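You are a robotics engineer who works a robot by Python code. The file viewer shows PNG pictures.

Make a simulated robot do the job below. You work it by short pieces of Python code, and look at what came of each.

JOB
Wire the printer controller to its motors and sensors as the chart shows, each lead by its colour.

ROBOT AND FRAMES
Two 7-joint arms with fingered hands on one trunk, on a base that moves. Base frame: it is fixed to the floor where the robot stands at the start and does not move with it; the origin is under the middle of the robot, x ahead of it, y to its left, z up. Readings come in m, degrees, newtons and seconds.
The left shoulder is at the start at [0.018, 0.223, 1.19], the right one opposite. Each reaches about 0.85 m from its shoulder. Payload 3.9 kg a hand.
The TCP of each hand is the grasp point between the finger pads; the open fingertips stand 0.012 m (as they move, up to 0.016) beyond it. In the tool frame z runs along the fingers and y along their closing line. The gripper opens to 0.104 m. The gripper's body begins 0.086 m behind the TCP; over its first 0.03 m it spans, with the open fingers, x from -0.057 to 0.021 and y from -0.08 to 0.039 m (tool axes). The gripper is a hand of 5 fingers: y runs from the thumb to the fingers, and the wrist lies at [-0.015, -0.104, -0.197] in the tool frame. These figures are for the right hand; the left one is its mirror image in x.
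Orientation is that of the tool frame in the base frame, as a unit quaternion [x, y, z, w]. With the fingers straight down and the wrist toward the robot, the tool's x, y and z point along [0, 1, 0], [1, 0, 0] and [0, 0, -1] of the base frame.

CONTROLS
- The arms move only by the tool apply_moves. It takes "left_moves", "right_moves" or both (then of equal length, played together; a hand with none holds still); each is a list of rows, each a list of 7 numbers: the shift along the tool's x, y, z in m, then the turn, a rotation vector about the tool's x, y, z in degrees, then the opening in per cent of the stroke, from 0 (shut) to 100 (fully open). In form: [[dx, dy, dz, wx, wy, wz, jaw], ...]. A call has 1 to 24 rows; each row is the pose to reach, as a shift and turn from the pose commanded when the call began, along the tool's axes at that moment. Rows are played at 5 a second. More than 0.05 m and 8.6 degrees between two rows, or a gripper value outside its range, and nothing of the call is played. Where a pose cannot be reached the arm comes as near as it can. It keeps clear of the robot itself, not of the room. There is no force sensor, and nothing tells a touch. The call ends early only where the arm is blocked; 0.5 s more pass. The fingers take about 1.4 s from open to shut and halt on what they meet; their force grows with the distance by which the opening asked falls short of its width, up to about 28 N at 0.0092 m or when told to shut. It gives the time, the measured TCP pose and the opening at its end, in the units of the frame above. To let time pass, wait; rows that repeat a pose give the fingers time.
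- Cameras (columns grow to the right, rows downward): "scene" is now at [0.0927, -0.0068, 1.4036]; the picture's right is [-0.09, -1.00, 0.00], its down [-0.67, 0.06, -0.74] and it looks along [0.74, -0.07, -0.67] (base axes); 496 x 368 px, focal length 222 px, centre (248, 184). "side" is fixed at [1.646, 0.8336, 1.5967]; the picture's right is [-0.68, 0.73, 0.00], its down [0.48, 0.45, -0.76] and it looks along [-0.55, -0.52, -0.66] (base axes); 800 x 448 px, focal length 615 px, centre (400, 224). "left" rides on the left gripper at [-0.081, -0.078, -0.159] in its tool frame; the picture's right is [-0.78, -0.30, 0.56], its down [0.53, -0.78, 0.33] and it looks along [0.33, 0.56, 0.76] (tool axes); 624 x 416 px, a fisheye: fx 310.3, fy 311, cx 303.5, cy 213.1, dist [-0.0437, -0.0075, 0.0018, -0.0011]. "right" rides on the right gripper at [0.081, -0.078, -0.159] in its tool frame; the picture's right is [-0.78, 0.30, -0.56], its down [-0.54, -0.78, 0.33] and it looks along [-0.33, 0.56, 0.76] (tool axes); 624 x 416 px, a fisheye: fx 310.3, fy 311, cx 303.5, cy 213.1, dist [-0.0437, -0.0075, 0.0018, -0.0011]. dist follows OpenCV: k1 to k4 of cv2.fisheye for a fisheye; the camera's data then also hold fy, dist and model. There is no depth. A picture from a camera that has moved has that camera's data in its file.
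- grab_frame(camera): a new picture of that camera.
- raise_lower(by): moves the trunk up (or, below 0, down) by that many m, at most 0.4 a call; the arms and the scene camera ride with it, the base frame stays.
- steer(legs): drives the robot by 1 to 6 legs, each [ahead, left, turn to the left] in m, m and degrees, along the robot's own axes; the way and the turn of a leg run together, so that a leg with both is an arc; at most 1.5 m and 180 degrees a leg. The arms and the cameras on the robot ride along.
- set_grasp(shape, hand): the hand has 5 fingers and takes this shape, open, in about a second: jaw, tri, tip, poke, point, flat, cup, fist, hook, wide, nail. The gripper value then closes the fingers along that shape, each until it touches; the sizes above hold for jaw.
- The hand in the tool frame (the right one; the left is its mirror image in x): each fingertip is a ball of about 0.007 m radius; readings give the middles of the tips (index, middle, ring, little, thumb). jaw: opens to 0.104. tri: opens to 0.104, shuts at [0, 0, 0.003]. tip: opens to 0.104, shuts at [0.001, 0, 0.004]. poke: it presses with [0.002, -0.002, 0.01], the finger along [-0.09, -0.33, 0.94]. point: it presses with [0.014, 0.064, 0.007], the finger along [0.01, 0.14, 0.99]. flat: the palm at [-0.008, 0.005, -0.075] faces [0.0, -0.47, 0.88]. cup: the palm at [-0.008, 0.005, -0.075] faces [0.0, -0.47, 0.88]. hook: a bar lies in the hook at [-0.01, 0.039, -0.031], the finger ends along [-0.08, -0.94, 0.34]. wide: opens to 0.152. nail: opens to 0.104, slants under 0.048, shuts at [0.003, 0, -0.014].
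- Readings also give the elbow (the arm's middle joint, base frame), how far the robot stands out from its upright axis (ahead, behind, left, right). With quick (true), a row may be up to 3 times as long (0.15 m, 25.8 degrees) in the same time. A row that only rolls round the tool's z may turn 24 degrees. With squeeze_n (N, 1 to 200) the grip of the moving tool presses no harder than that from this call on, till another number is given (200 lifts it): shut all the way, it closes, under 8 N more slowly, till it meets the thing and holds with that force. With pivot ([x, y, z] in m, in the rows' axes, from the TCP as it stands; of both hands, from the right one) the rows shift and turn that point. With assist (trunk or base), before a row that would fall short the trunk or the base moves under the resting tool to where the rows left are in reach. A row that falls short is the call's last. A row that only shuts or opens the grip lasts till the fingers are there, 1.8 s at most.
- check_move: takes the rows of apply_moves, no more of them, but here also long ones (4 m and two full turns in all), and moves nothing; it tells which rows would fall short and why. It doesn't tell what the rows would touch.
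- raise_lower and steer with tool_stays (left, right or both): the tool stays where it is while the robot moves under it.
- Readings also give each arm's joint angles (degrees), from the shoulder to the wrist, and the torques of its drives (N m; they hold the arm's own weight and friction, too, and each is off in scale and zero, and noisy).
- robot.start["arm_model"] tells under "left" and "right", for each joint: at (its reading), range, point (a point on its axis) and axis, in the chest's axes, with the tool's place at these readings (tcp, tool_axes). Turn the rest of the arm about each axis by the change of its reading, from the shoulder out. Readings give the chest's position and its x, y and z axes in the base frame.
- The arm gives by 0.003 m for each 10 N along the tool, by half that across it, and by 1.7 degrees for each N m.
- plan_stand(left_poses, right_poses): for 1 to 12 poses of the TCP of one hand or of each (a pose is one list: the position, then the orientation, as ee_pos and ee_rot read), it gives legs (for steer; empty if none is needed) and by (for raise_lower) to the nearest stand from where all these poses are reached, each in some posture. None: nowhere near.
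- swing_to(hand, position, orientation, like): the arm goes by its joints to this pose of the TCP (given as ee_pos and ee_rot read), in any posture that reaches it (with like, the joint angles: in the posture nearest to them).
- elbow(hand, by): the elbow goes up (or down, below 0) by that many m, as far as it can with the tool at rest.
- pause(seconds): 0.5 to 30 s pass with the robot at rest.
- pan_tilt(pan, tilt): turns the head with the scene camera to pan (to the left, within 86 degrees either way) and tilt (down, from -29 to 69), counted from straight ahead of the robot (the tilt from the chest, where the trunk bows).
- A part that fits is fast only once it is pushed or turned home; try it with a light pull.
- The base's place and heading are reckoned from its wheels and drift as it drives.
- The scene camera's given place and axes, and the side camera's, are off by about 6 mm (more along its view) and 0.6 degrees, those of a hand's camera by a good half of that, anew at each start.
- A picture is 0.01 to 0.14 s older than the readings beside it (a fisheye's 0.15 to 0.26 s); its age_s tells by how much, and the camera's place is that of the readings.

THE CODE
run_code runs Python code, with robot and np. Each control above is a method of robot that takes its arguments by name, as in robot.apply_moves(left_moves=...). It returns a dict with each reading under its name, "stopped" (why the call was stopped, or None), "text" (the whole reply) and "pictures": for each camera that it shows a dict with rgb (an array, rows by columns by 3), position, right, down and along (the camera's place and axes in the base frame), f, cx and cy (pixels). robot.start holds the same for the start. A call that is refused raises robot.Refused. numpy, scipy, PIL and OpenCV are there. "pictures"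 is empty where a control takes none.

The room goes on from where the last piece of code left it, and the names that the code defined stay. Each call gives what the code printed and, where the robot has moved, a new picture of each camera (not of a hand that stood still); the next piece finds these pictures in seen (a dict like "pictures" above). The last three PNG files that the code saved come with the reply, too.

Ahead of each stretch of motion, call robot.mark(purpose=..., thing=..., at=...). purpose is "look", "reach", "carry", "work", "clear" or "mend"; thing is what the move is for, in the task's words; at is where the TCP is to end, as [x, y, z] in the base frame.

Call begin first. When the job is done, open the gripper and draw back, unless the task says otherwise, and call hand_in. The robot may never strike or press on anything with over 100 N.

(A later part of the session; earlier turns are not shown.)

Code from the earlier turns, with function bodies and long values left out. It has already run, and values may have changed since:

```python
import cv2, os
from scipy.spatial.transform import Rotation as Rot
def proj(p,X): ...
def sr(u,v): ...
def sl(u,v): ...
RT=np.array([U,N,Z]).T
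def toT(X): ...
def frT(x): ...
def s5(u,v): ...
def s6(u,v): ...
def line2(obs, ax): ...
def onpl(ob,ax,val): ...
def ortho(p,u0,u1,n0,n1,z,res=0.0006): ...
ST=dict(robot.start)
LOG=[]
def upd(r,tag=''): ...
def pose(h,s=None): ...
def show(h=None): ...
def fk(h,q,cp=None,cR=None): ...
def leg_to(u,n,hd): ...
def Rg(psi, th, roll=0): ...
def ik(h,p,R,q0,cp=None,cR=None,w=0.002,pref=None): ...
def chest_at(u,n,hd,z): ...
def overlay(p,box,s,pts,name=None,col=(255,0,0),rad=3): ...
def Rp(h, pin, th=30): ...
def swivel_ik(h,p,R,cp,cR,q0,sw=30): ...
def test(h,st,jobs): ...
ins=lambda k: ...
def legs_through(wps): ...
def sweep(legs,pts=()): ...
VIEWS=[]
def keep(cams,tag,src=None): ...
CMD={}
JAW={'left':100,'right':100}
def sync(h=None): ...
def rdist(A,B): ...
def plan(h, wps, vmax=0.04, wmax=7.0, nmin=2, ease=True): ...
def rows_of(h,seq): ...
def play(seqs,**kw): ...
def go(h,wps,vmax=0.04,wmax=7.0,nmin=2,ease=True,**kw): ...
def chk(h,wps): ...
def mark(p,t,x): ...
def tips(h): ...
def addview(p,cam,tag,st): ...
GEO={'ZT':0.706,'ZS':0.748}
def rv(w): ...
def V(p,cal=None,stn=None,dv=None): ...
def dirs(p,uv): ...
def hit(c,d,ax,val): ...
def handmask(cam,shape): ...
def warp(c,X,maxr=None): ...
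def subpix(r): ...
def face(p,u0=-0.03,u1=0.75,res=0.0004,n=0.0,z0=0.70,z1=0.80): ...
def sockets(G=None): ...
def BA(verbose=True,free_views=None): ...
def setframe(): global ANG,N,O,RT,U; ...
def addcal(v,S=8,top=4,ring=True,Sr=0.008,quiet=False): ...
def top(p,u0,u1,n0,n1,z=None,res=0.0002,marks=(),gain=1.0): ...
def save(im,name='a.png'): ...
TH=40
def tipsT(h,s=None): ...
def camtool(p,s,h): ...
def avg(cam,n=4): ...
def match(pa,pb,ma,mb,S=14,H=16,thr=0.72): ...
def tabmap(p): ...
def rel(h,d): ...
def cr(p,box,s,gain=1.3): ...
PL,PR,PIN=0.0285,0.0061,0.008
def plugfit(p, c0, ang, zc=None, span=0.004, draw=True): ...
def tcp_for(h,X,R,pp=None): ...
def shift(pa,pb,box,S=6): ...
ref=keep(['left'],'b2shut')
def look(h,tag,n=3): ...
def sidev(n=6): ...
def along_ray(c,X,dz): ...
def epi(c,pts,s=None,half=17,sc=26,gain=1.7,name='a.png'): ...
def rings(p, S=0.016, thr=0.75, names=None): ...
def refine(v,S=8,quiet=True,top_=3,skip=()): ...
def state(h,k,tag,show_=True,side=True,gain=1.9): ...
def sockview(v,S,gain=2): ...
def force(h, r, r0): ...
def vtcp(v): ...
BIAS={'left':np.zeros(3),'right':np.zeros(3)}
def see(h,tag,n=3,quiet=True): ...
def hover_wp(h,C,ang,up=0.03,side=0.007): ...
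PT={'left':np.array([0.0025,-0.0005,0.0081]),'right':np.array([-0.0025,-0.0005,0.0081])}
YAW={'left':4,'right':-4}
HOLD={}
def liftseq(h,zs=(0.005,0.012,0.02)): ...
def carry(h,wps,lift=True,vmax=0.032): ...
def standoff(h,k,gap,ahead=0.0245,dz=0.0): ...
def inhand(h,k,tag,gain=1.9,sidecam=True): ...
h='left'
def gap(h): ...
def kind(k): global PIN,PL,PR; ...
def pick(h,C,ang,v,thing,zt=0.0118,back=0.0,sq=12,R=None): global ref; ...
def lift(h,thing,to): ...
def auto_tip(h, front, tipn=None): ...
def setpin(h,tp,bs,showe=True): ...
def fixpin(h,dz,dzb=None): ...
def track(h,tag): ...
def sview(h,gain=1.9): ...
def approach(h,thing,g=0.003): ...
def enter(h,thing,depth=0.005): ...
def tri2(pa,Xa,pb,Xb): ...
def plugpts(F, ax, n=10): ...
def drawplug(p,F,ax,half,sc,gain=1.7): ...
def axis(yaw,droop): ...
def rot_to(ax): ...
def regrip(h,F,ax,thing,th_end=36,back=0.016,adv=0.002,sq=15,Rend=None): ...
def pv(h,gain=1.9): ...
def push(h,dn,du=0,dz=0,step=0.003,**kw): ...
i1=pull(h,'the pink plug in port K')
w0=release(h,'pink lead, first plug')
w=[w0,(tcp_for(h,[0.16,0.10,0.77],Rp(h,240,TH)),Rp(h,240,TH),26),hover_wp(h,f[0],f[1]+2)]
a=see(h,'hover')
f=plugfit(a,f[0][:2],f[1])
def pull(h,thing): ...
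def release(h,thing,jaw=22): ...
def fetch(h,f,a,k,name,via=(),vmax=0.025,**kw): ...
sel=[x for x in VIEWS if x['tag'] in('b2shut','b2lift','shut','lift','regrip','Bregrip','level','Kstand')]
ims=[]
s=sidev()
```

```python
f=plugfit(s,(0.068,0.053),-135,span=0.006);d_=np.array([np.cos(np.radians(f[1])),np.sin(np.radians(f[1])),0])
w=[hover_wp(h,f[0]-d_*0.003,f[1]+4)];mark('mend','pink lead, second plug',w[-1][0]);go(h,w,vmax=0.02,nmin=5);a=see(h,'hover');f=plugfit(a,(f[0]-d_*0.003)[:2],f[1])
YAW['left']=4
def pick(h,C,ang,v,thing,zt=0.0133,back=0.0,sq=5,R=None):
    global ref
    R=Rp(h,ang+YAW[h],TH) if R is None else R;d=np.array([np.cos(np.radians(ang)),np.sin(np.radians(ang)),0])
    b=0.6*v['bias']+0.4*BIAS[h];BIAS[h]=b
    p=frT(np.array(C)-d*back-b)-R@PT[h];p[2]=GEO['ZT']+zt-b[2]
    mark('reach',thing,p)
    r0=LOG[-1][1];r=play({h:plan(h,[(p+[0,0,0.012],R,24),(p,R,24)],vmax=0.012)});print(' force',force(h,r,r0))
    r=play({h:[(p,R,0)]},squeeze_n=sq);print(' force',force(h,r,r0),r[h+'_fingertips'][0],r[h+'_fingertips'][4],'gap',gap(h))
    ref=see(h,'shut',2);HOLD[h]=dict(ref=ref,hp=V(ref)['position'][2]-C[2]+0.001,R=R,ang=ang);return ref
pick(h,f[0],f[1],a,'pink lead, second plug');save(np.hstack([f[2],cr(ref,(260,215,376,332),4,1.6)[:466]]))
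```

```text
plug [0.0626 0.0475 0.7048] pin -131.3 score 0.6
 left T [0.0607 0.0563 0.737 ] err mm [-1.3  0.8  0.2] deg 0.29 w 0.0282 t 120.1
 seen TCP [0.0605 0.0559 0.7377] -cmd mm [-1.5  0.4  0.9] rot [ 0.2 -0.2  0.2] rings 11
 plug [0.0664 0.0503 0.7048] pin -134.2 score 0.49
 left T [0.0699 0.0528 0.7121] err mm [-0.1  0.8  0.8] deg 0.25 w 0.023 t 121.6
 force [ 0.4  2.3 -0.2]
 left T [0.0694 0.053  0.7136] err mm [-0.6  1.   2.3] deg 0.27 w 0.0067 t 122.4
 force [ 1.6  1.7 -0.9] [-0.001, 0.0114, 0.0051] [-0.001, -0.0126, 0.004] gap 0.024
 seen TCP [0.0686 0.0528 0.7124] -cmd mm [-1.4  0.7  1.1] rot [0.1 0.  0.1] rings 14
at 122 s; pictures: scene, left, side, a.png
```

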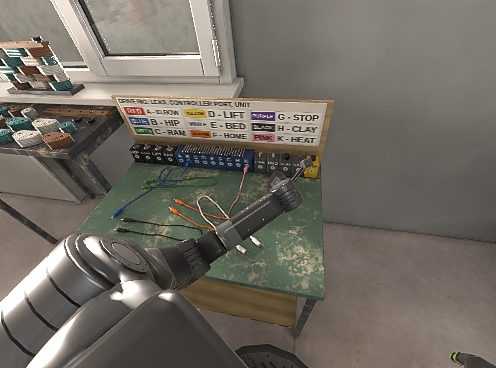

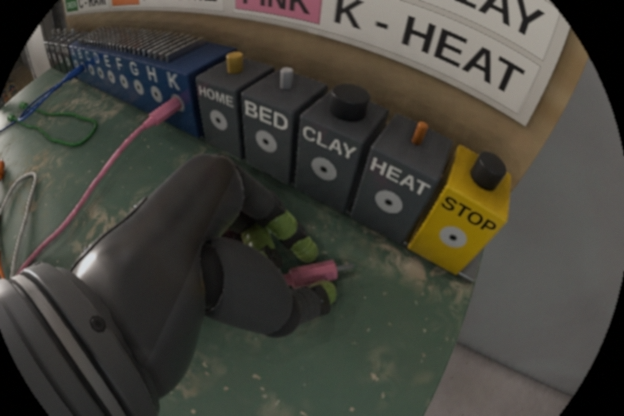

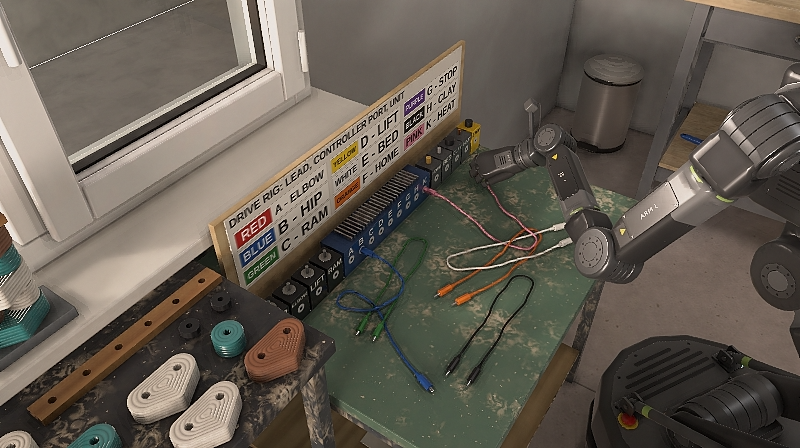

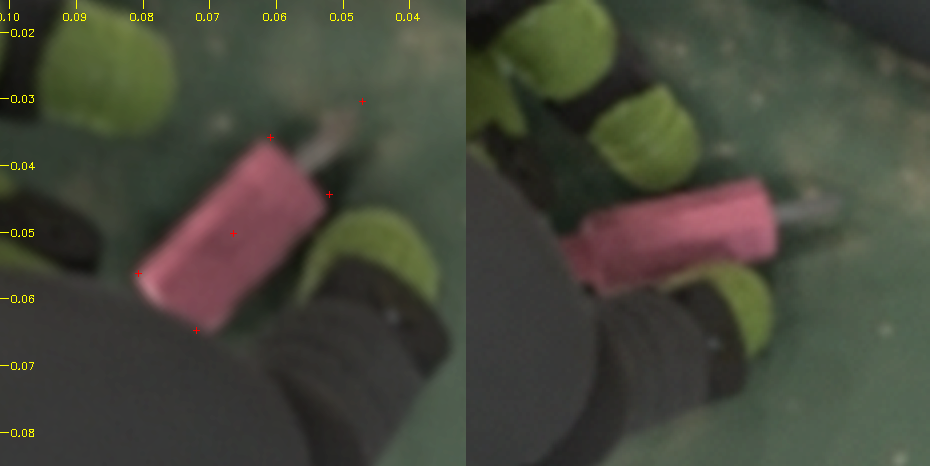

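```python
r=play({h:[(*CMD[h],0)]});print(r[h+'_fingertips'][0],r[h+'_fingertips'][4],gap(h),r['left_joint torques']);r2=look(h,'shut2',2)
save(np.hstack([cr(x,(283,235,353,305),5,1.6) for x in(ref,r2)]))
```

```text
left T [0.0694 0.0528 0.7133] err mm [-0.6  0.7  2. ] deg 0.27 w 0.0059 t 123.1
[-0.0013, 0.0093, 0.0048] [-0.0011, -0.0114, 0.0026] 0.0208 [10.75, 3.61, 3.18, 5.65, -0.61, 0.02, -0.28]
at 123 s; pictures: scene, side, a.png
```

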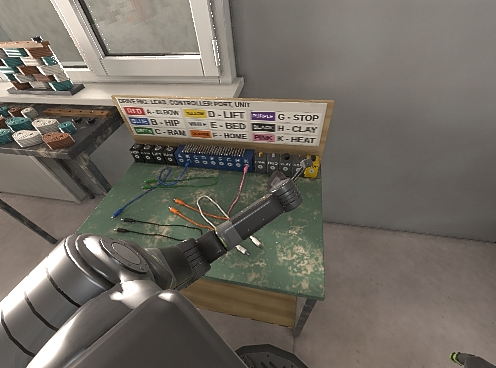

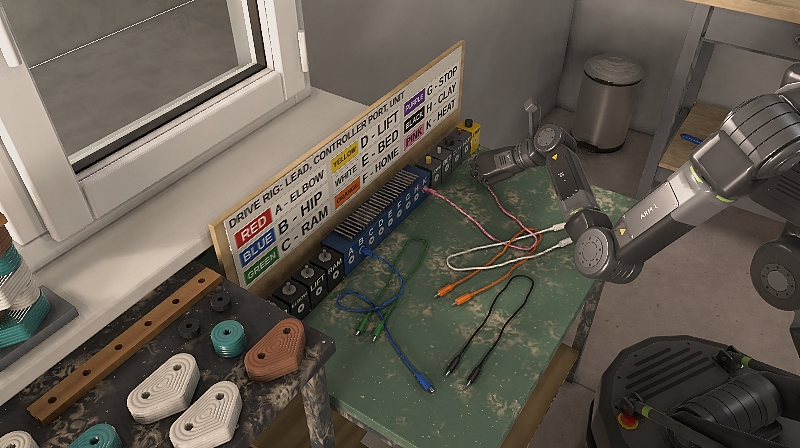

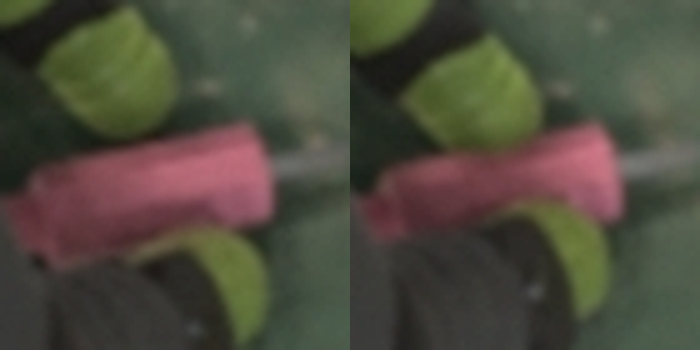

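```python
def deliver(h,k,name,via=(),vmax=0.025):
    so=standoff(h,k,0.011,ahead=0.0145+PIN);l=lift(h,name+' to '+k,so[0]);HOLD[h]['l']=l
    if gap(h)<0.0185: print('LOST');return None
    carry(h,list(via)+[so],lift=False,vmax=vmax);print('gap',gap(h));return inhand(h,k,k+'stand')
v=deliver(h,'HEAT','pink lead, second plug',vmax=0.015)
```

```text
left T [0.0696 0.053  0.7381] err mm [-0.3  0.9 -1.2] deg 0.26 w 0.0042 t 124.4
 gap 0.022
 left T [0.0468 0.0436 0.7463] err mm [-1.4  0.7 -0.6] deg 0.23 w 0.0055 t 126.8
gap 0.0224
 seen TCP [0.0472 0.0433 0.746 ] -cmd mm [-1.   0.4 -1. ] rot [ 0.  -0.2 -0.1] rings 9
 socket [0.047  0.     0.7388] assumed plug z 0.737 w 0.0055 [-0.0011, 0.0103, 0.005] [-0.0015, -0.012, 0.0033]
at 129 s; pictures: scene, left, side, a.png
```

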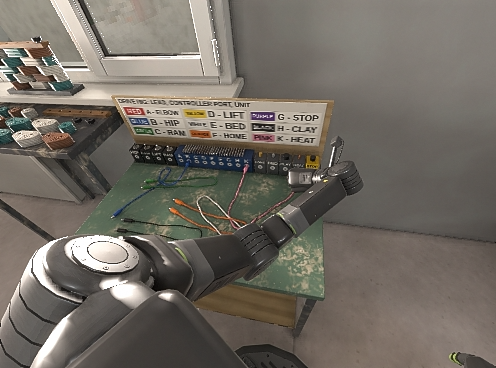

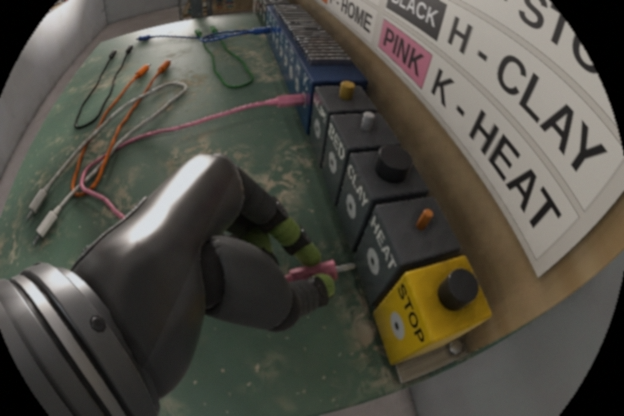

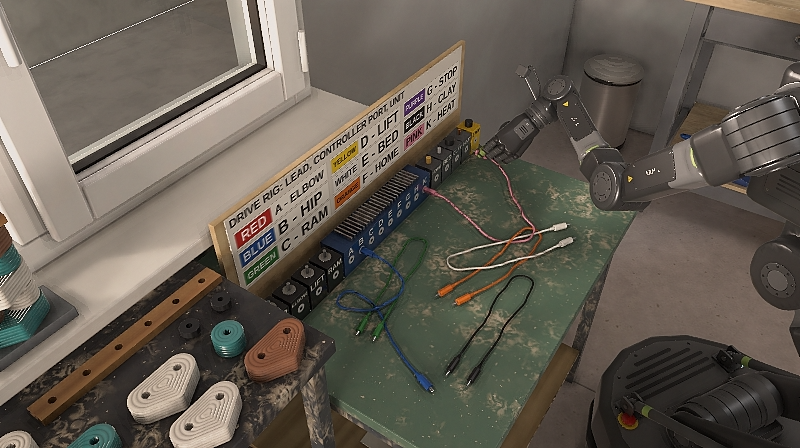

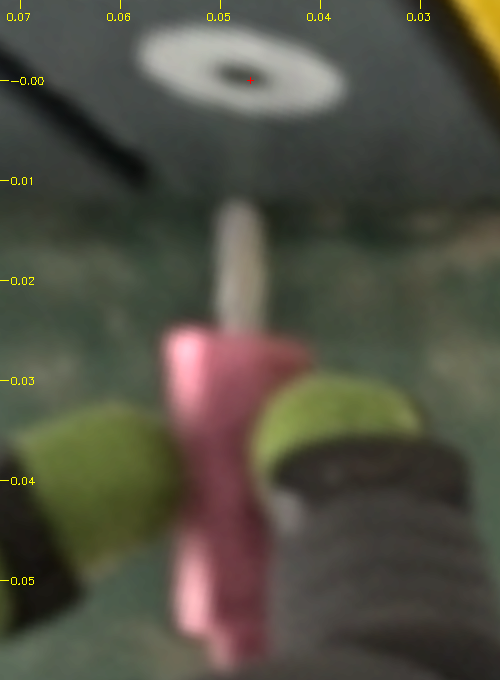

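```python
setpin(h,(238,200),(241,332))
```

```text
at 129 s; pictures: a.png
```

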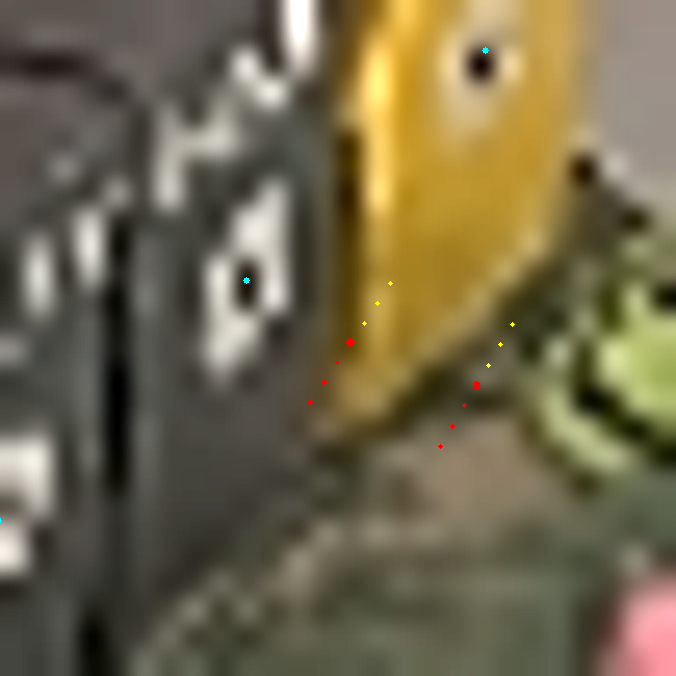

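```python
x=look(h,'now',1);s=sidev();save(np.hstack([cr(x,(250,200,400,340),4,1.6),cr(s,(450,130,520,200),8,1.5)]))
r=robot.check_move(left_moves=[[0,0,0,0,0,0,0]]);t=np.array(r['left fingertips at the last pose, as now bent (base frame)']);print(np.linalg.norm(t[0]-t[4]))
save(np.hstack([cr(y,(283,235,353,305),5,1.6) for y in(r2,HOLD[h]['l'],v)]),'b.png')
```

```text
0.012369316876852993
at 129 s; pictures: scene, side, a.png, b.png
```

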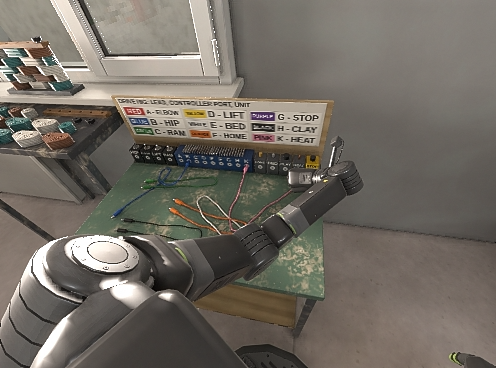

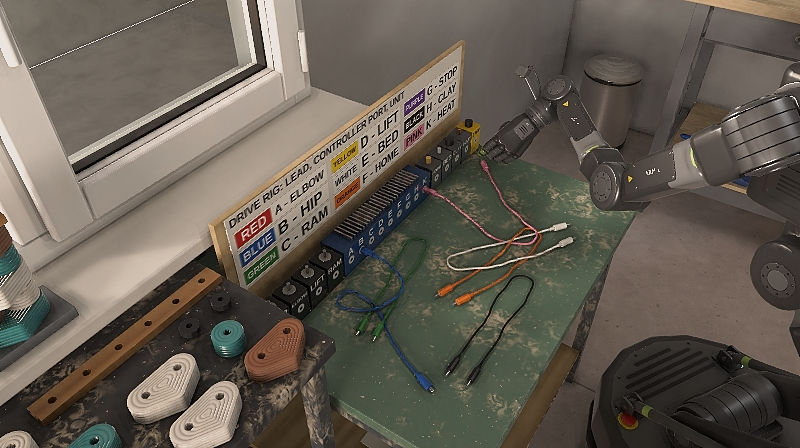

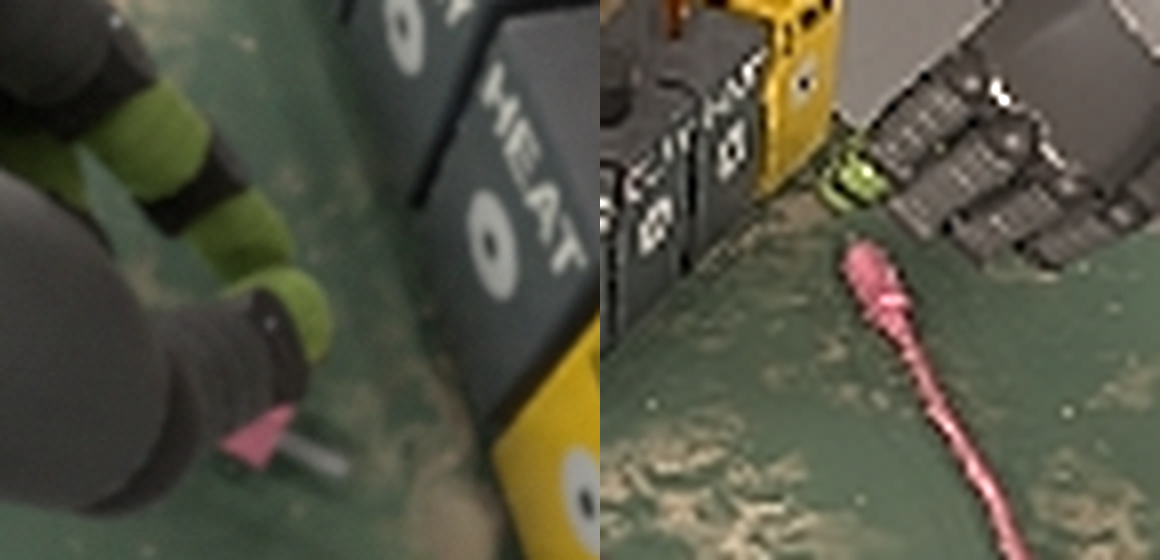

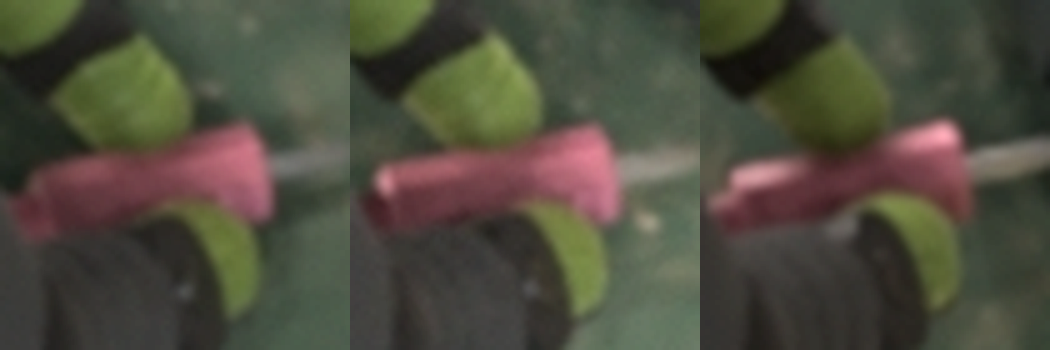

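```python
C=hit(V(s),dirs(s,[450+275/8,130+275/8]),2,0.7048)[0];f=plugfit(s,C[:2],-125,span=0.006);d_=np.array([np.cos(np.radians(f[1])),np.sin(np.radians(f[1])),0]);C=f[0]-d_*0.003
mark('mend','pink lead, second plug',frT(C))
upd(robot.set_grasp(shape='nail',hand=h));JAW[h]=100
NP={'left':np.array([-0.002,0.001,-0.015]),'right':np.array([0.002,0.001,-0.015])};THN=28
R=Rp(h,f[1],THN);y=RT.T@R[:,1]
go(h,[(frT(C-y*0.006+[0,0,0.028]-BIAS[h])-R@NP[h],R,22)],vmax=0.015,nmin=6);print(ST['left_fingertips'])
a=see(h,'nhover');f=plugfit(a,C[:2],f[1]);save(np.hstack([f[2],cr(a,(250,205,380,322),4,1.6)[:466]]))
```

```text
plug [0.0374 0.0462 0.7048] pin -131.9 score 0.67
 left T [0.0314 0.0499 0.7164] err mm [-0.4  1.1 -1.4] deg 0.16 w 0.0252 t 132.4
[[-0.002, 0.0195, -0.0132], [0.0073, -0.0042, -0.0477], [0.0253, -0.0067, -0.0547], [0.037, -0.0079, -0.0617], [-0.003, -0.0207, -0.0147]]
 seen TCP [0.03   0.0486 0.7175] -cmd mm [-1.7 -0.2 -0.3] rot [-0.1  0.   0.2] rings 9
 plug [0.0414 0.05   0.7048] pin -131.7 score 0.48
at 132 s; pictures: scene, left, side, a.png
```

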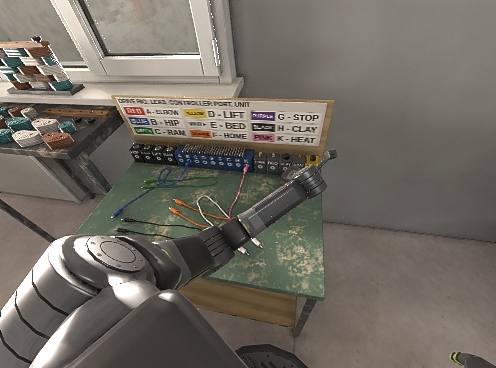

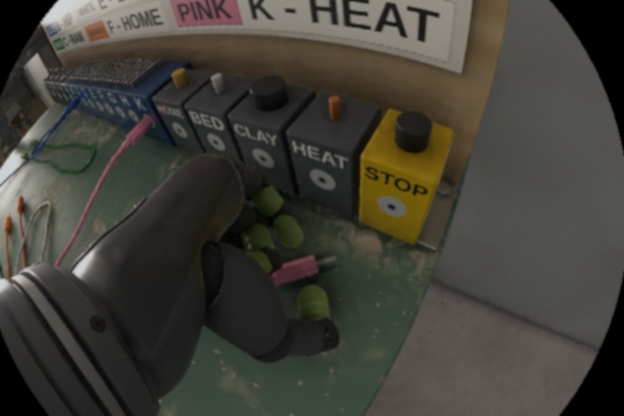

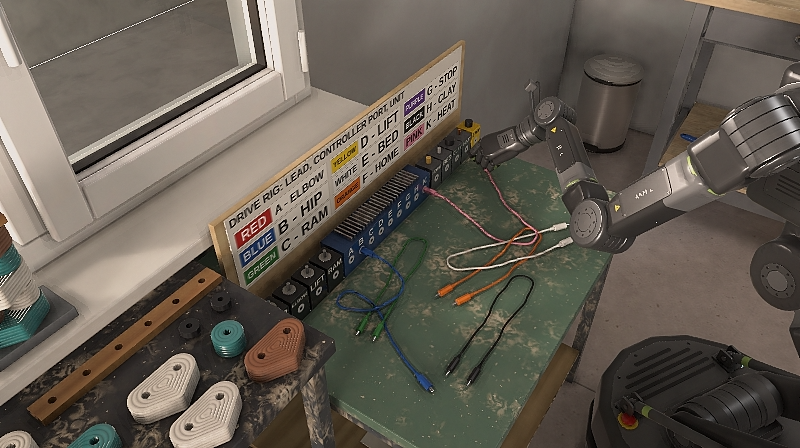

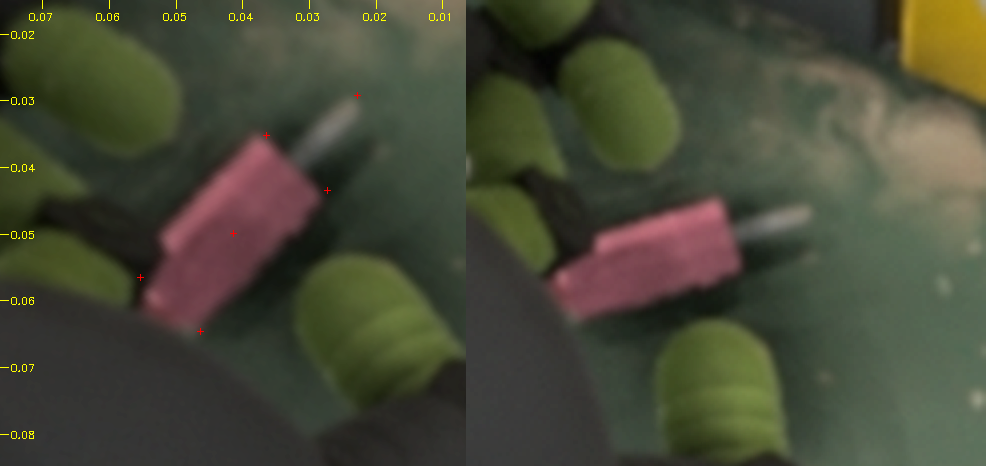

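```python
NP={'left':np.array([-0.0025,-0.0005,-0.014]),'right':np.array([0.0025,-0.0005,-0.014])}
d_=np.array([np.cos(np.radians(f[1])),np.sin(np.radians(f[1])),0]);R=Rp(h,f[1],THN);b=0.6*a['bias']+0.4*BIAS[h];BIAS[h]=b
G=f[0]-d_*0.002;G[2]=GEO['ZT']+0.0065;p=frT(G-b)-R@NP[h];r0=LOG[-1][1];mark('mend','pink lead, second plug',p)
r=play({h:plan(h,[(p+[0,0,0.012],R,22),(p,R,22)],vmax=0.010)});print(force(h,r,r0),r['left_fingertips'],[x-[0,0,GEO['ZT']] for x in tipsT(h)])
a2=see(h,'ndown');print(shift(a,a2,(275,215,303,250)),shift(a,a2,(297,285,328,320)),shift(a,a2,(245,225,272,250)))
save(np.hstack([cr(x,(240,200,370,340),4,1.7) for x in(a,a2)]))
```

```text
left T [0.0417 0.0483 0.6941] err mm [0.1 0.5 2.5] deg 0.17 w 0.0238 t 134.0
[-0.4 -0.7 -5.2] [[-0.0032, 0.0192, -0.0138], [0.0073, -0.0042, -0.0477], [0.0253, -0.0067, -0.0547], [0.0358, -0.0073, -0.0622], [-0.003, -0.0186, -0.0145]] [array([0.0585, 0.0382, 0.009 ]), array([0.0307, 0.0638, 0.0095])]
 seen TCP [0.04   0.0483 0.6943] -cmd mm [-1.6  0.4  2.7] rot [-0.3  0.1  0.1] rings 11
[-1.39 -0.51  0.85] None [-0.07 -0.14  0.94]
at 134 s; pictures: scene, left, side, a.png
```

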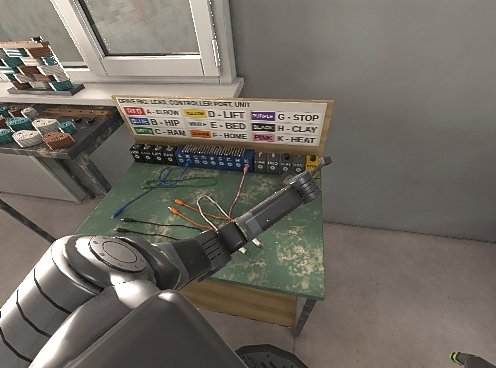

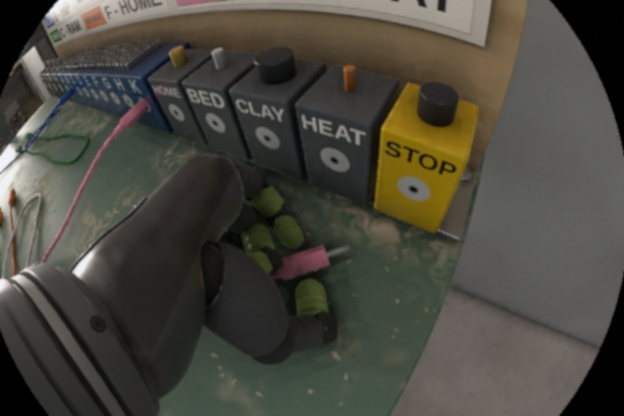

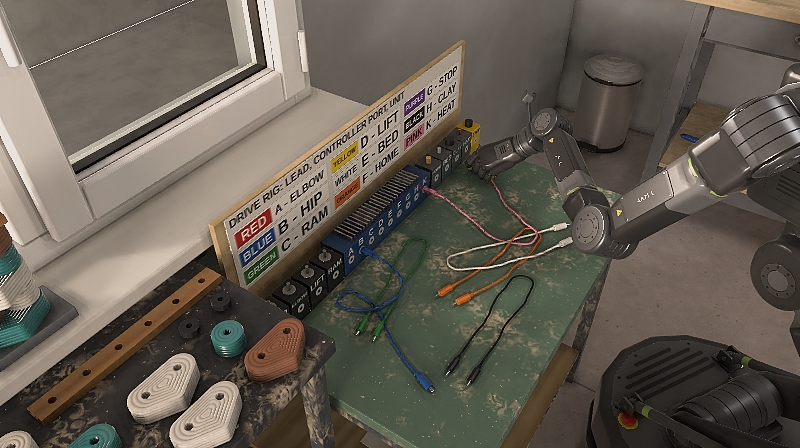

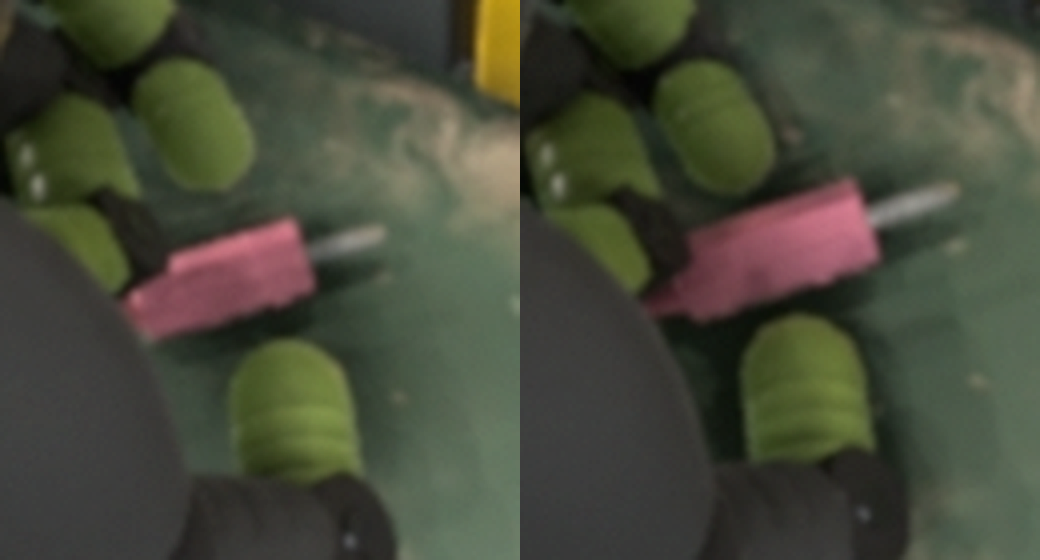

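```python
r=play({h:[(p,R,0),(p,R,0)]},squeeze_n=5);print(force(h,r,r0),r['left_fingertips'][0],r['left_fingertips'][4],gap(h),[x-[0,0,GEO['ZT']] for x in tipsT(h)])
ref=see(h,'nshut',2)
mark('carry','pink lead, second plug to HEAT',rel(h,[0,0,0.032]))
r=play({h:liftseq(h,(0.008,0.016,0.024,0.032))});print(r['left_fingertips'][0],r['left_fingertips'][4],gap(h));l=see(h,'nlift',2);s=sidev()
save(np.hstack([cr(x,(250,215,370,335),4,1.7) for x in(ref,l)]+[cr(s,(460,140,500,180),12,1.5)]))
```

```text
left T [0.042  0.0477 0.6941] err mm [ 0.4 -0.1  2.5] deg 0.09 w 0.0113 t 134.9
[-0.   1.1 -4.3] [-0.0029, 0.0117, -0.0139] [-0.0031, -0.0142, -0.0156] 0.026 [array([0.0534, 0.0429, 0.0089]), array([0.0345, 0.0606, 0.0105])]
 seen TCP [0.0402 0.0479 0.6939] -cmd mm [-1.4  0.1  2.3] rot [-0.3 -0.   0.1] rings 11
 left T [0.0407 0.0494 0.7231] err mm [-0.9  1.5 -0.5] deg 0.19 w 0.0086 t 136.3
[-0.0041, 0.0112, -0.0136] [-0.0031, -0.0142, -0.0156] 0.0255
 seen TCP [0.04   0.0485 0.7228] -cmd mm [-1.6  0.7 -0.8] rot [ 0. -0.  0.] rings 9
at 136 s; pictures: scene, left, side, a.png
```

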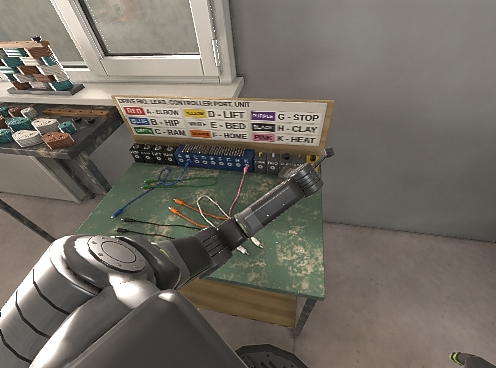

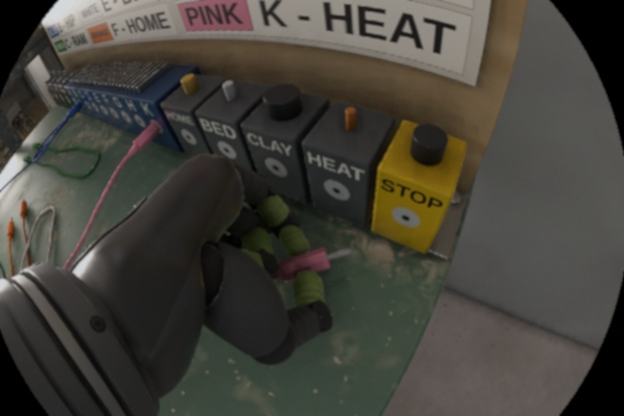

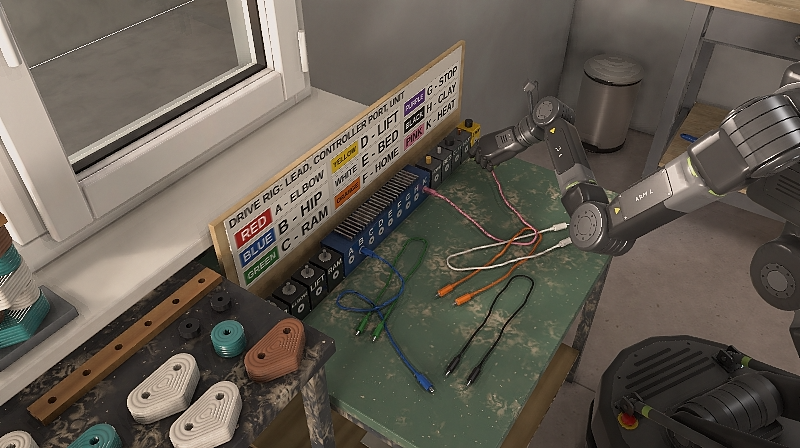

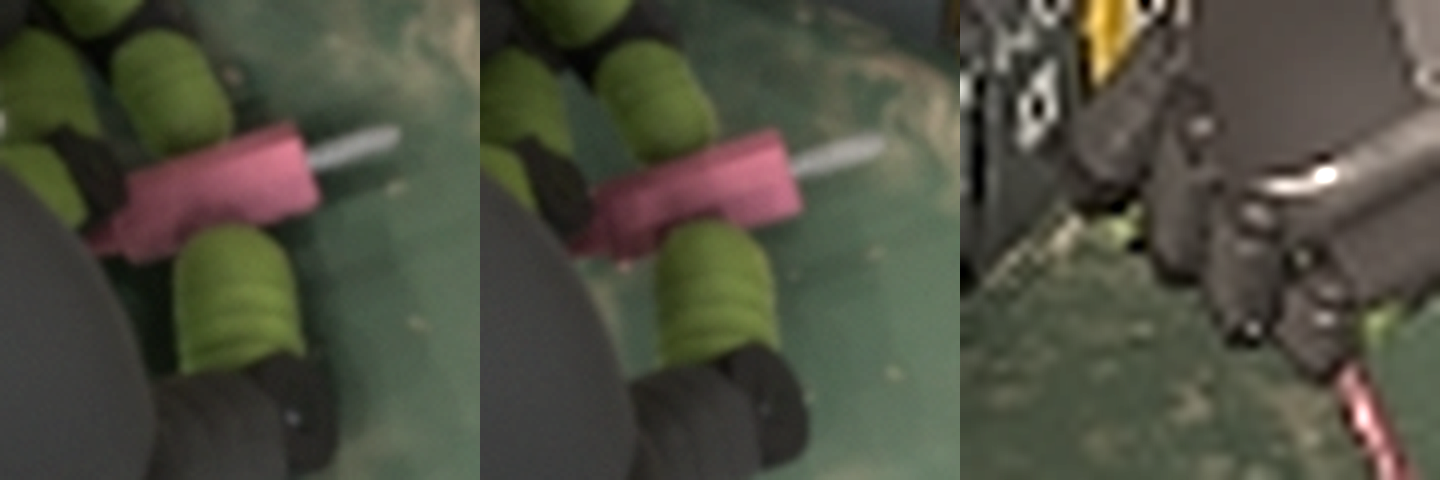

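```python
def grasp_from(h,ref,C,ang,l=None):
    # plug centre and axis in the tool frame; l = picture after the lift
    p,Rt=vtcp(ref);hp=V(ref)['position'][2]-C[2];H=HOLD[h]=dict(ref=ref,hp=hp)
    H['pt']=Rt.T@(C-p);H['at']=Rt.T@np.array([np.cos(np.radians(ang)),np.sin(np.radians(ang)),0])
    if l is not None:
        p,Rt=vtcp(l);C1=p+Rt@H['pt'];a1=Rt@H['at'];g=plugfit(l,C1[:2],np.degrees(np.arctan2(a1[1],a1[0])),zc=V(l)['position'][2]-hp,span=0.002)
        H['pt']=Rt.T@(g[0]-p);H['at']=Rt.T@np.array([np.cos(np.radians(g[1])),np.sin(np.radians(g[1])),0]);H['im']=g[2]
    print(' in tool',H['pt'],H['at'])
def standoff(h,k,gap_,roll=0):
    H=HOLD[h];R0_=RT.T@CMD[h][1];a0=R0_@H['at'];Rn=rv([0,0,-np.pi/2-np.arctan2(a0[1],a0[0])])@R0_;Rn=rv([0,np.radians(roll),0])@Rn
    X=sockets()[k]+[0,gap_+PIN+PL/2,0];return (frT(X-Rn@H['pt']-BIAS[h]),RT@Rn,0)
grasp_from(h,ref,f[0],f[1],l);BIAS[h]=0.5*BIAS[h]+0.5*l['bias']
so=standoff(h,'HEAT',0.011);mark('carry','pink lead, second plug to HEAT',so[0])
carry(h,[so],lift=False,vmax=0.015);print(gap(h));v=inhand(h,'HEAT','HEATstand');save(HOLD[h]['im'],'b.png')
```

```text
plug [0.0413 0.0512 0.7339] pin -134.1 score 0.51
 in tool [-0.0027 -0.0008 -0.0112] [-0.8824 -0.0408  0.4688]
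 left T [0.0492 0.0355 0.7285] err mm [-0.2  0.   0.5] deg 0.23 w 0.0086 t 138.5
0.0255
 seen TCP [0.0483 0.0357 0.7271] -cmd mm [-1.1  0.2 -0.9] rot [ 0.2 -0.3 -0.1] rings 5
 socket [0.047  0.     0.7388] assumed plug z 0.7379 w 0.0086 [-0.0042, 0.0112, -0.0141] [-0.0031, -0.0142, -0.0156]
at 140 s; pictures: scene, left, side, a.png, b.png
```

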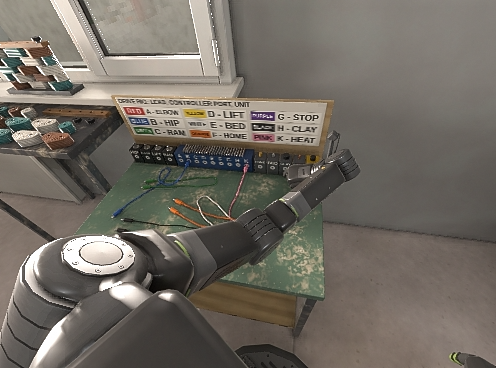

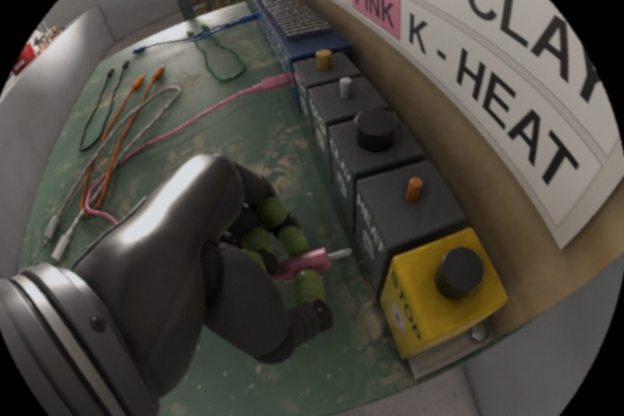

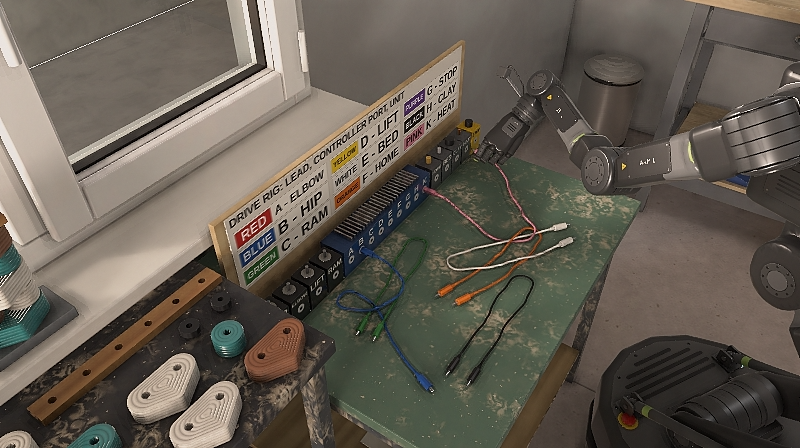

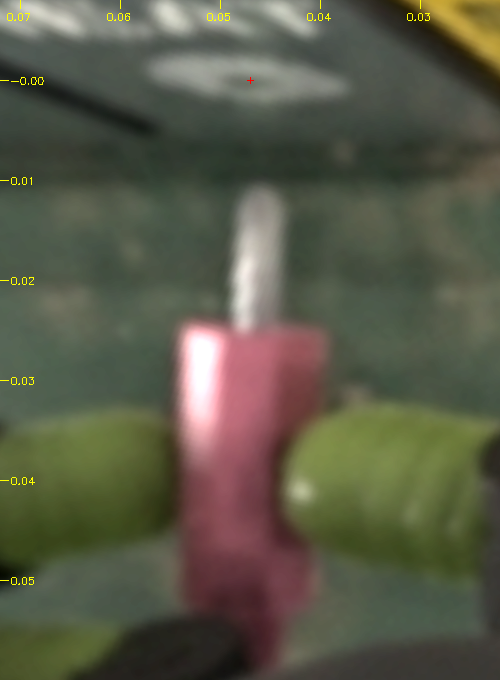

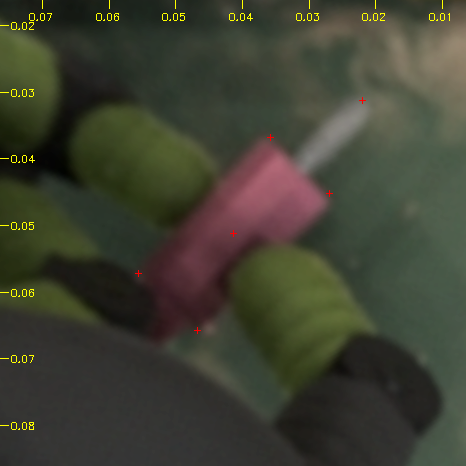

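```python
setpin(h,(262,183),(255,327))
```

```text
at 144 s; pictures: a.png
```

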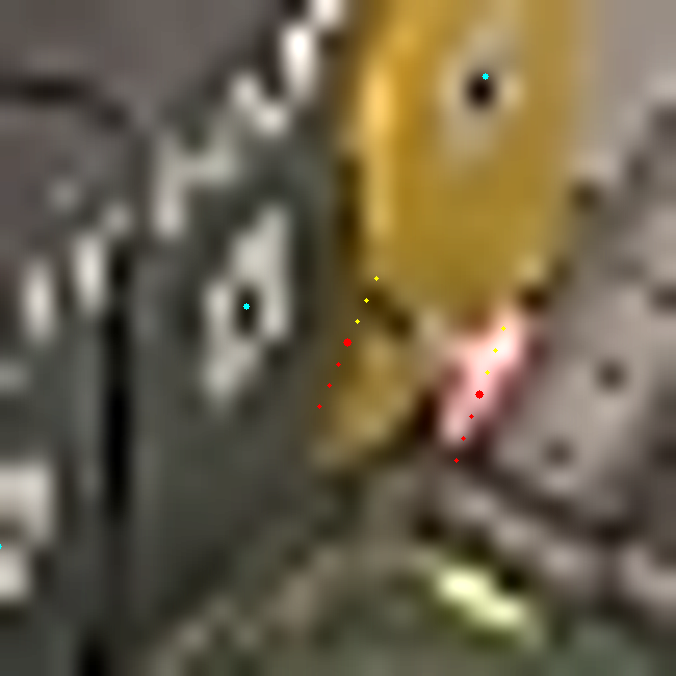

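```python
v0=v;v=inhand(h,'HEAT','HEATstand2');print(shift(v0,v,(318,245,352,272)))
s=sidev();q=proj(V(s),sockets()['HEAT']+[0,0.015,0]).astype(int)
S=sockets()['HEAT'];F=np.array([0.0465-0.001,0.0246,HOLD[h]['zc']+0.0023])
save(np.hstack([cr(v0,(265,225,365,325),5,1.7),cr(v,(265,225,365,325),5,1.7),drawplug(s,F,axis(-5,7),10,25)]),'b.png')
```

```text
seen TCP [0.0483 0.0357 0.727 ] -cmd mm [-1.1  0.2 -0.9] rot [ 0.2 -0.3 -0.1] rings 5
 socket [0.047  0.     0.7388] assumed plug z 0.7378 w 0.0086 [-0.0042, 0.0112, -0.0141] [-0.0031, -0.0142, -0.0156]
[1.16 0.4  0.97]
at 144 s; pictures: a.png, b.png
```

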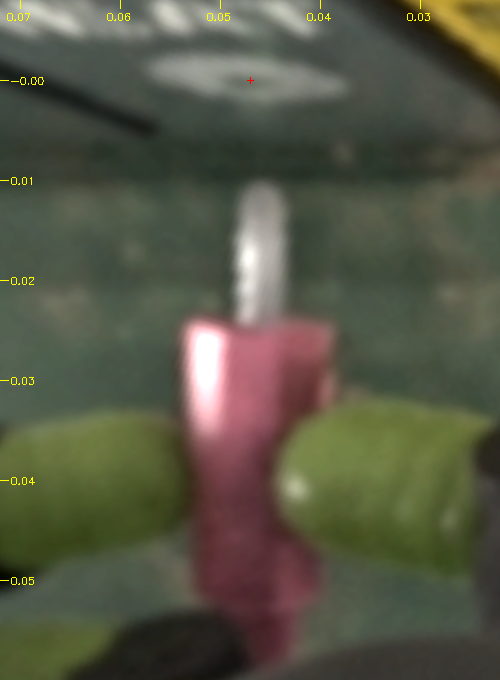

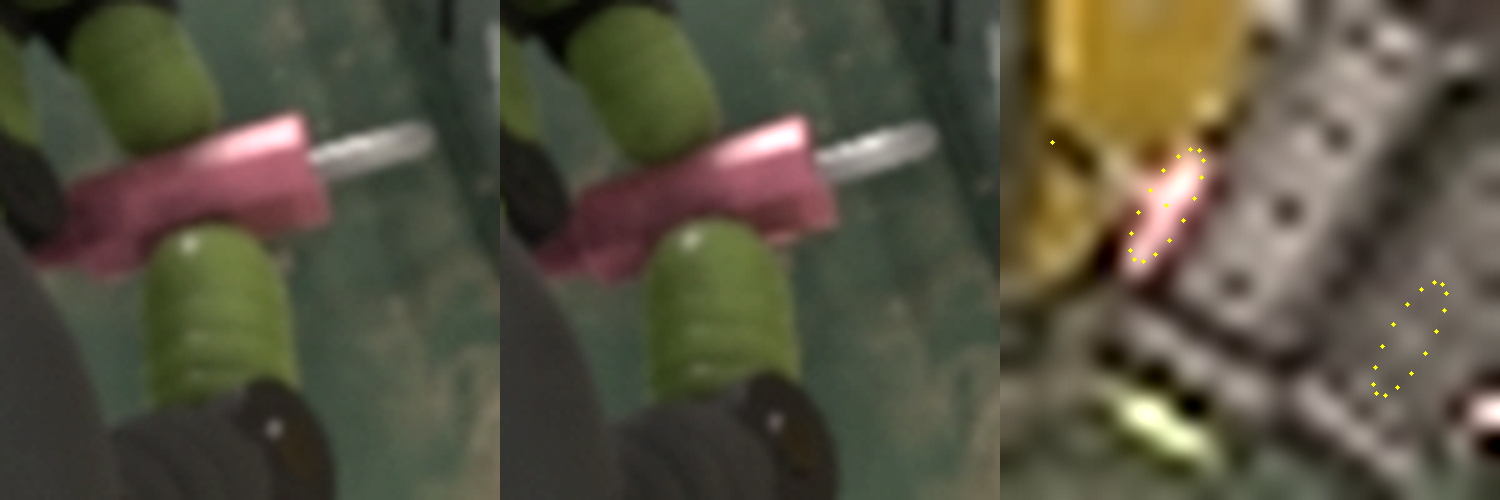

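```python
def align(h,thing,g=0.004,pitch=None,yaw=None):
    H=HOLD[h];c=V(H['v']);S=sockets()[H['k']];T=c['position']+c['R']@H['tipc'];B=c['position']+c['R']@H['basec'];ax=(T-B)/np.linalg.norm(T-B)
    y0,p0=np.degrees([np.arctan2(ax[0],-ax[1]),np.arcsin(ax[2])]);print(' yaw,pitch',round(y0,1),round(p0,1))
    Q=rot_to(axis(y0 if yaw is None else yaw,p0 if pitch is None else pitch)).T
    p,_=vtcp(H['v']);b=H['v']['bias'];p1=S+[0,g,0]+Q@(p-T);R1=RT@Q@RT.T@CMD[h][1];mark('carry',thing,frT(p1-b))
    w=Rot.from_matrix(Q).as_rotvec();n=max(3,int(np.ceil(np.degrees(np.linalg.norm(w))/5)));seq=[];R0_=CMD[h][1]
    for i in range(1,n+1):
        t=i/n;tl=min(1,1.4*t);Qi=rv(w*tl);Ti=T+(S+[0,g,0]-T)*[tl,t,tl];seq.append((frT(Ti+Qi@(p-T)-b),RT@Qi@RT.T@R0_,0))
    H['r0']=play({h:seq});track(h,'near');c=V(H['v']);T=c['position']+c['R']@H['tipc'];H['zc']=T[2];H['org']=(S[0]+0.025,-0.008)
    im=top(H['v'],S[0]-0.025,S[0]+0.025,-0.008,0.052,z=T[2],res=0.0001,gain=1.9,marks=[S,T,along_ray(c,H['b'],T[2]-H['b'][2])])[:598]
    e=epi(c,[T,H['b']],half=13,sc=23,name=None);save(np.hstack([im,e]))
setpin(h,(265,181),(259,323),showe=False);fixpin(h,4.3,2.2);align(h,'pink lead, second plug to HEAT',yaw=-3)
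```

```text
tip-socket [-3.5 10.8  3.3]
 yaw,pitch -6.5 8.7
 left T [0.0511 0.0306 0.7274] err mm [-0.5 -0.3 -1.2] deg 0.29 w 0.0084 t 145.1
 seen TCP [0.0508 0.0307 0.727 ] -cmd mm [-0.8 -0.2 -1.6] rot [ 0.1 -0.1  0.1] rings 0
 tip-socket [ 0.5  3.6 -0.6]
at 145 s; pictures: scene, left, side, a.png
```

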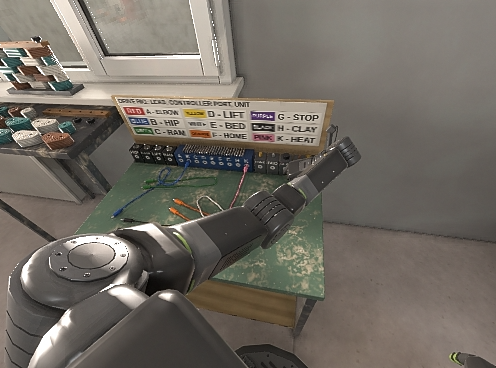

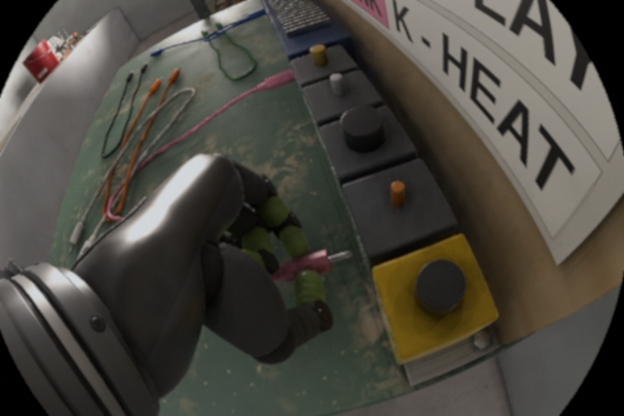

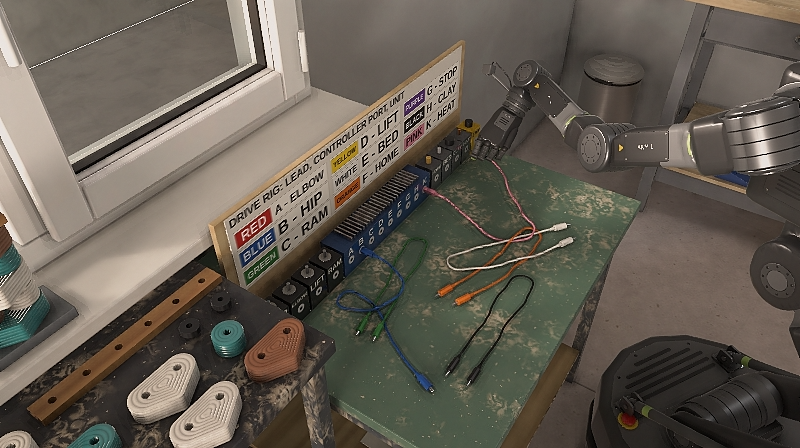

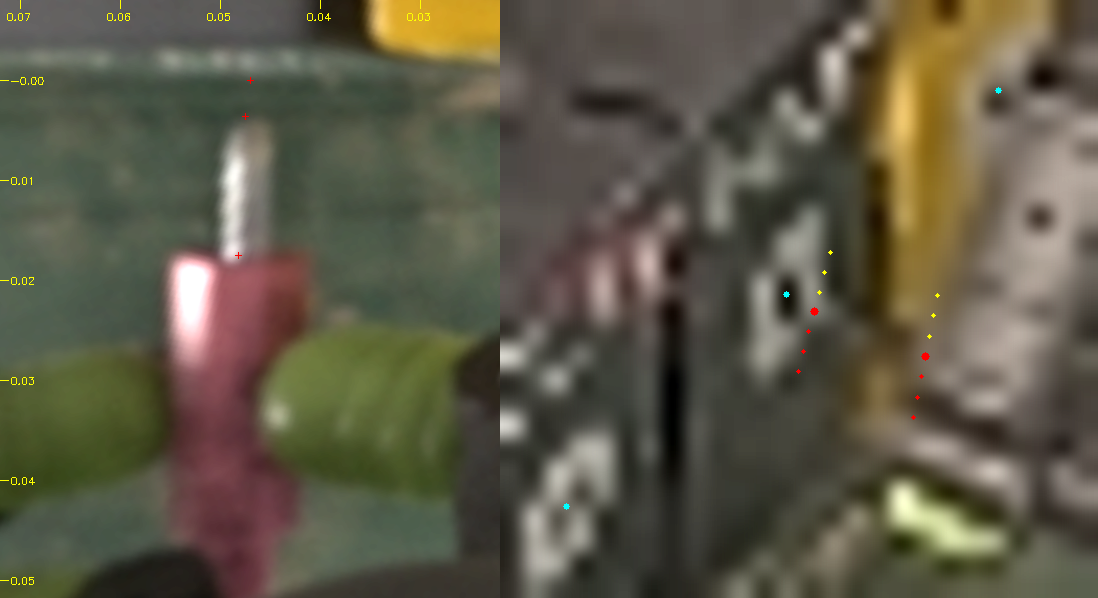

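```python
enter(h,'pink lead, second plug into HEAT',depth=0.0065);save(sview(h))
```

```text
left T [0.0504 0.0214 0.7274] err mm [-0.7  0.6 -1.8] deg 0.21 w 0.0085 t 146.3
 force [-0.7 -2.5  0.5] gap 0.0229
 seen TCP [0.0508 0.022  0.728 ] -cmd mm [-0.2  1.2 -1.2] rot [0.4 0.2 0.1] rings 0
 tip-socket [ 0.6 -5.2  0.2]
at 146 s; pictures: scene, left, side, a.png
```

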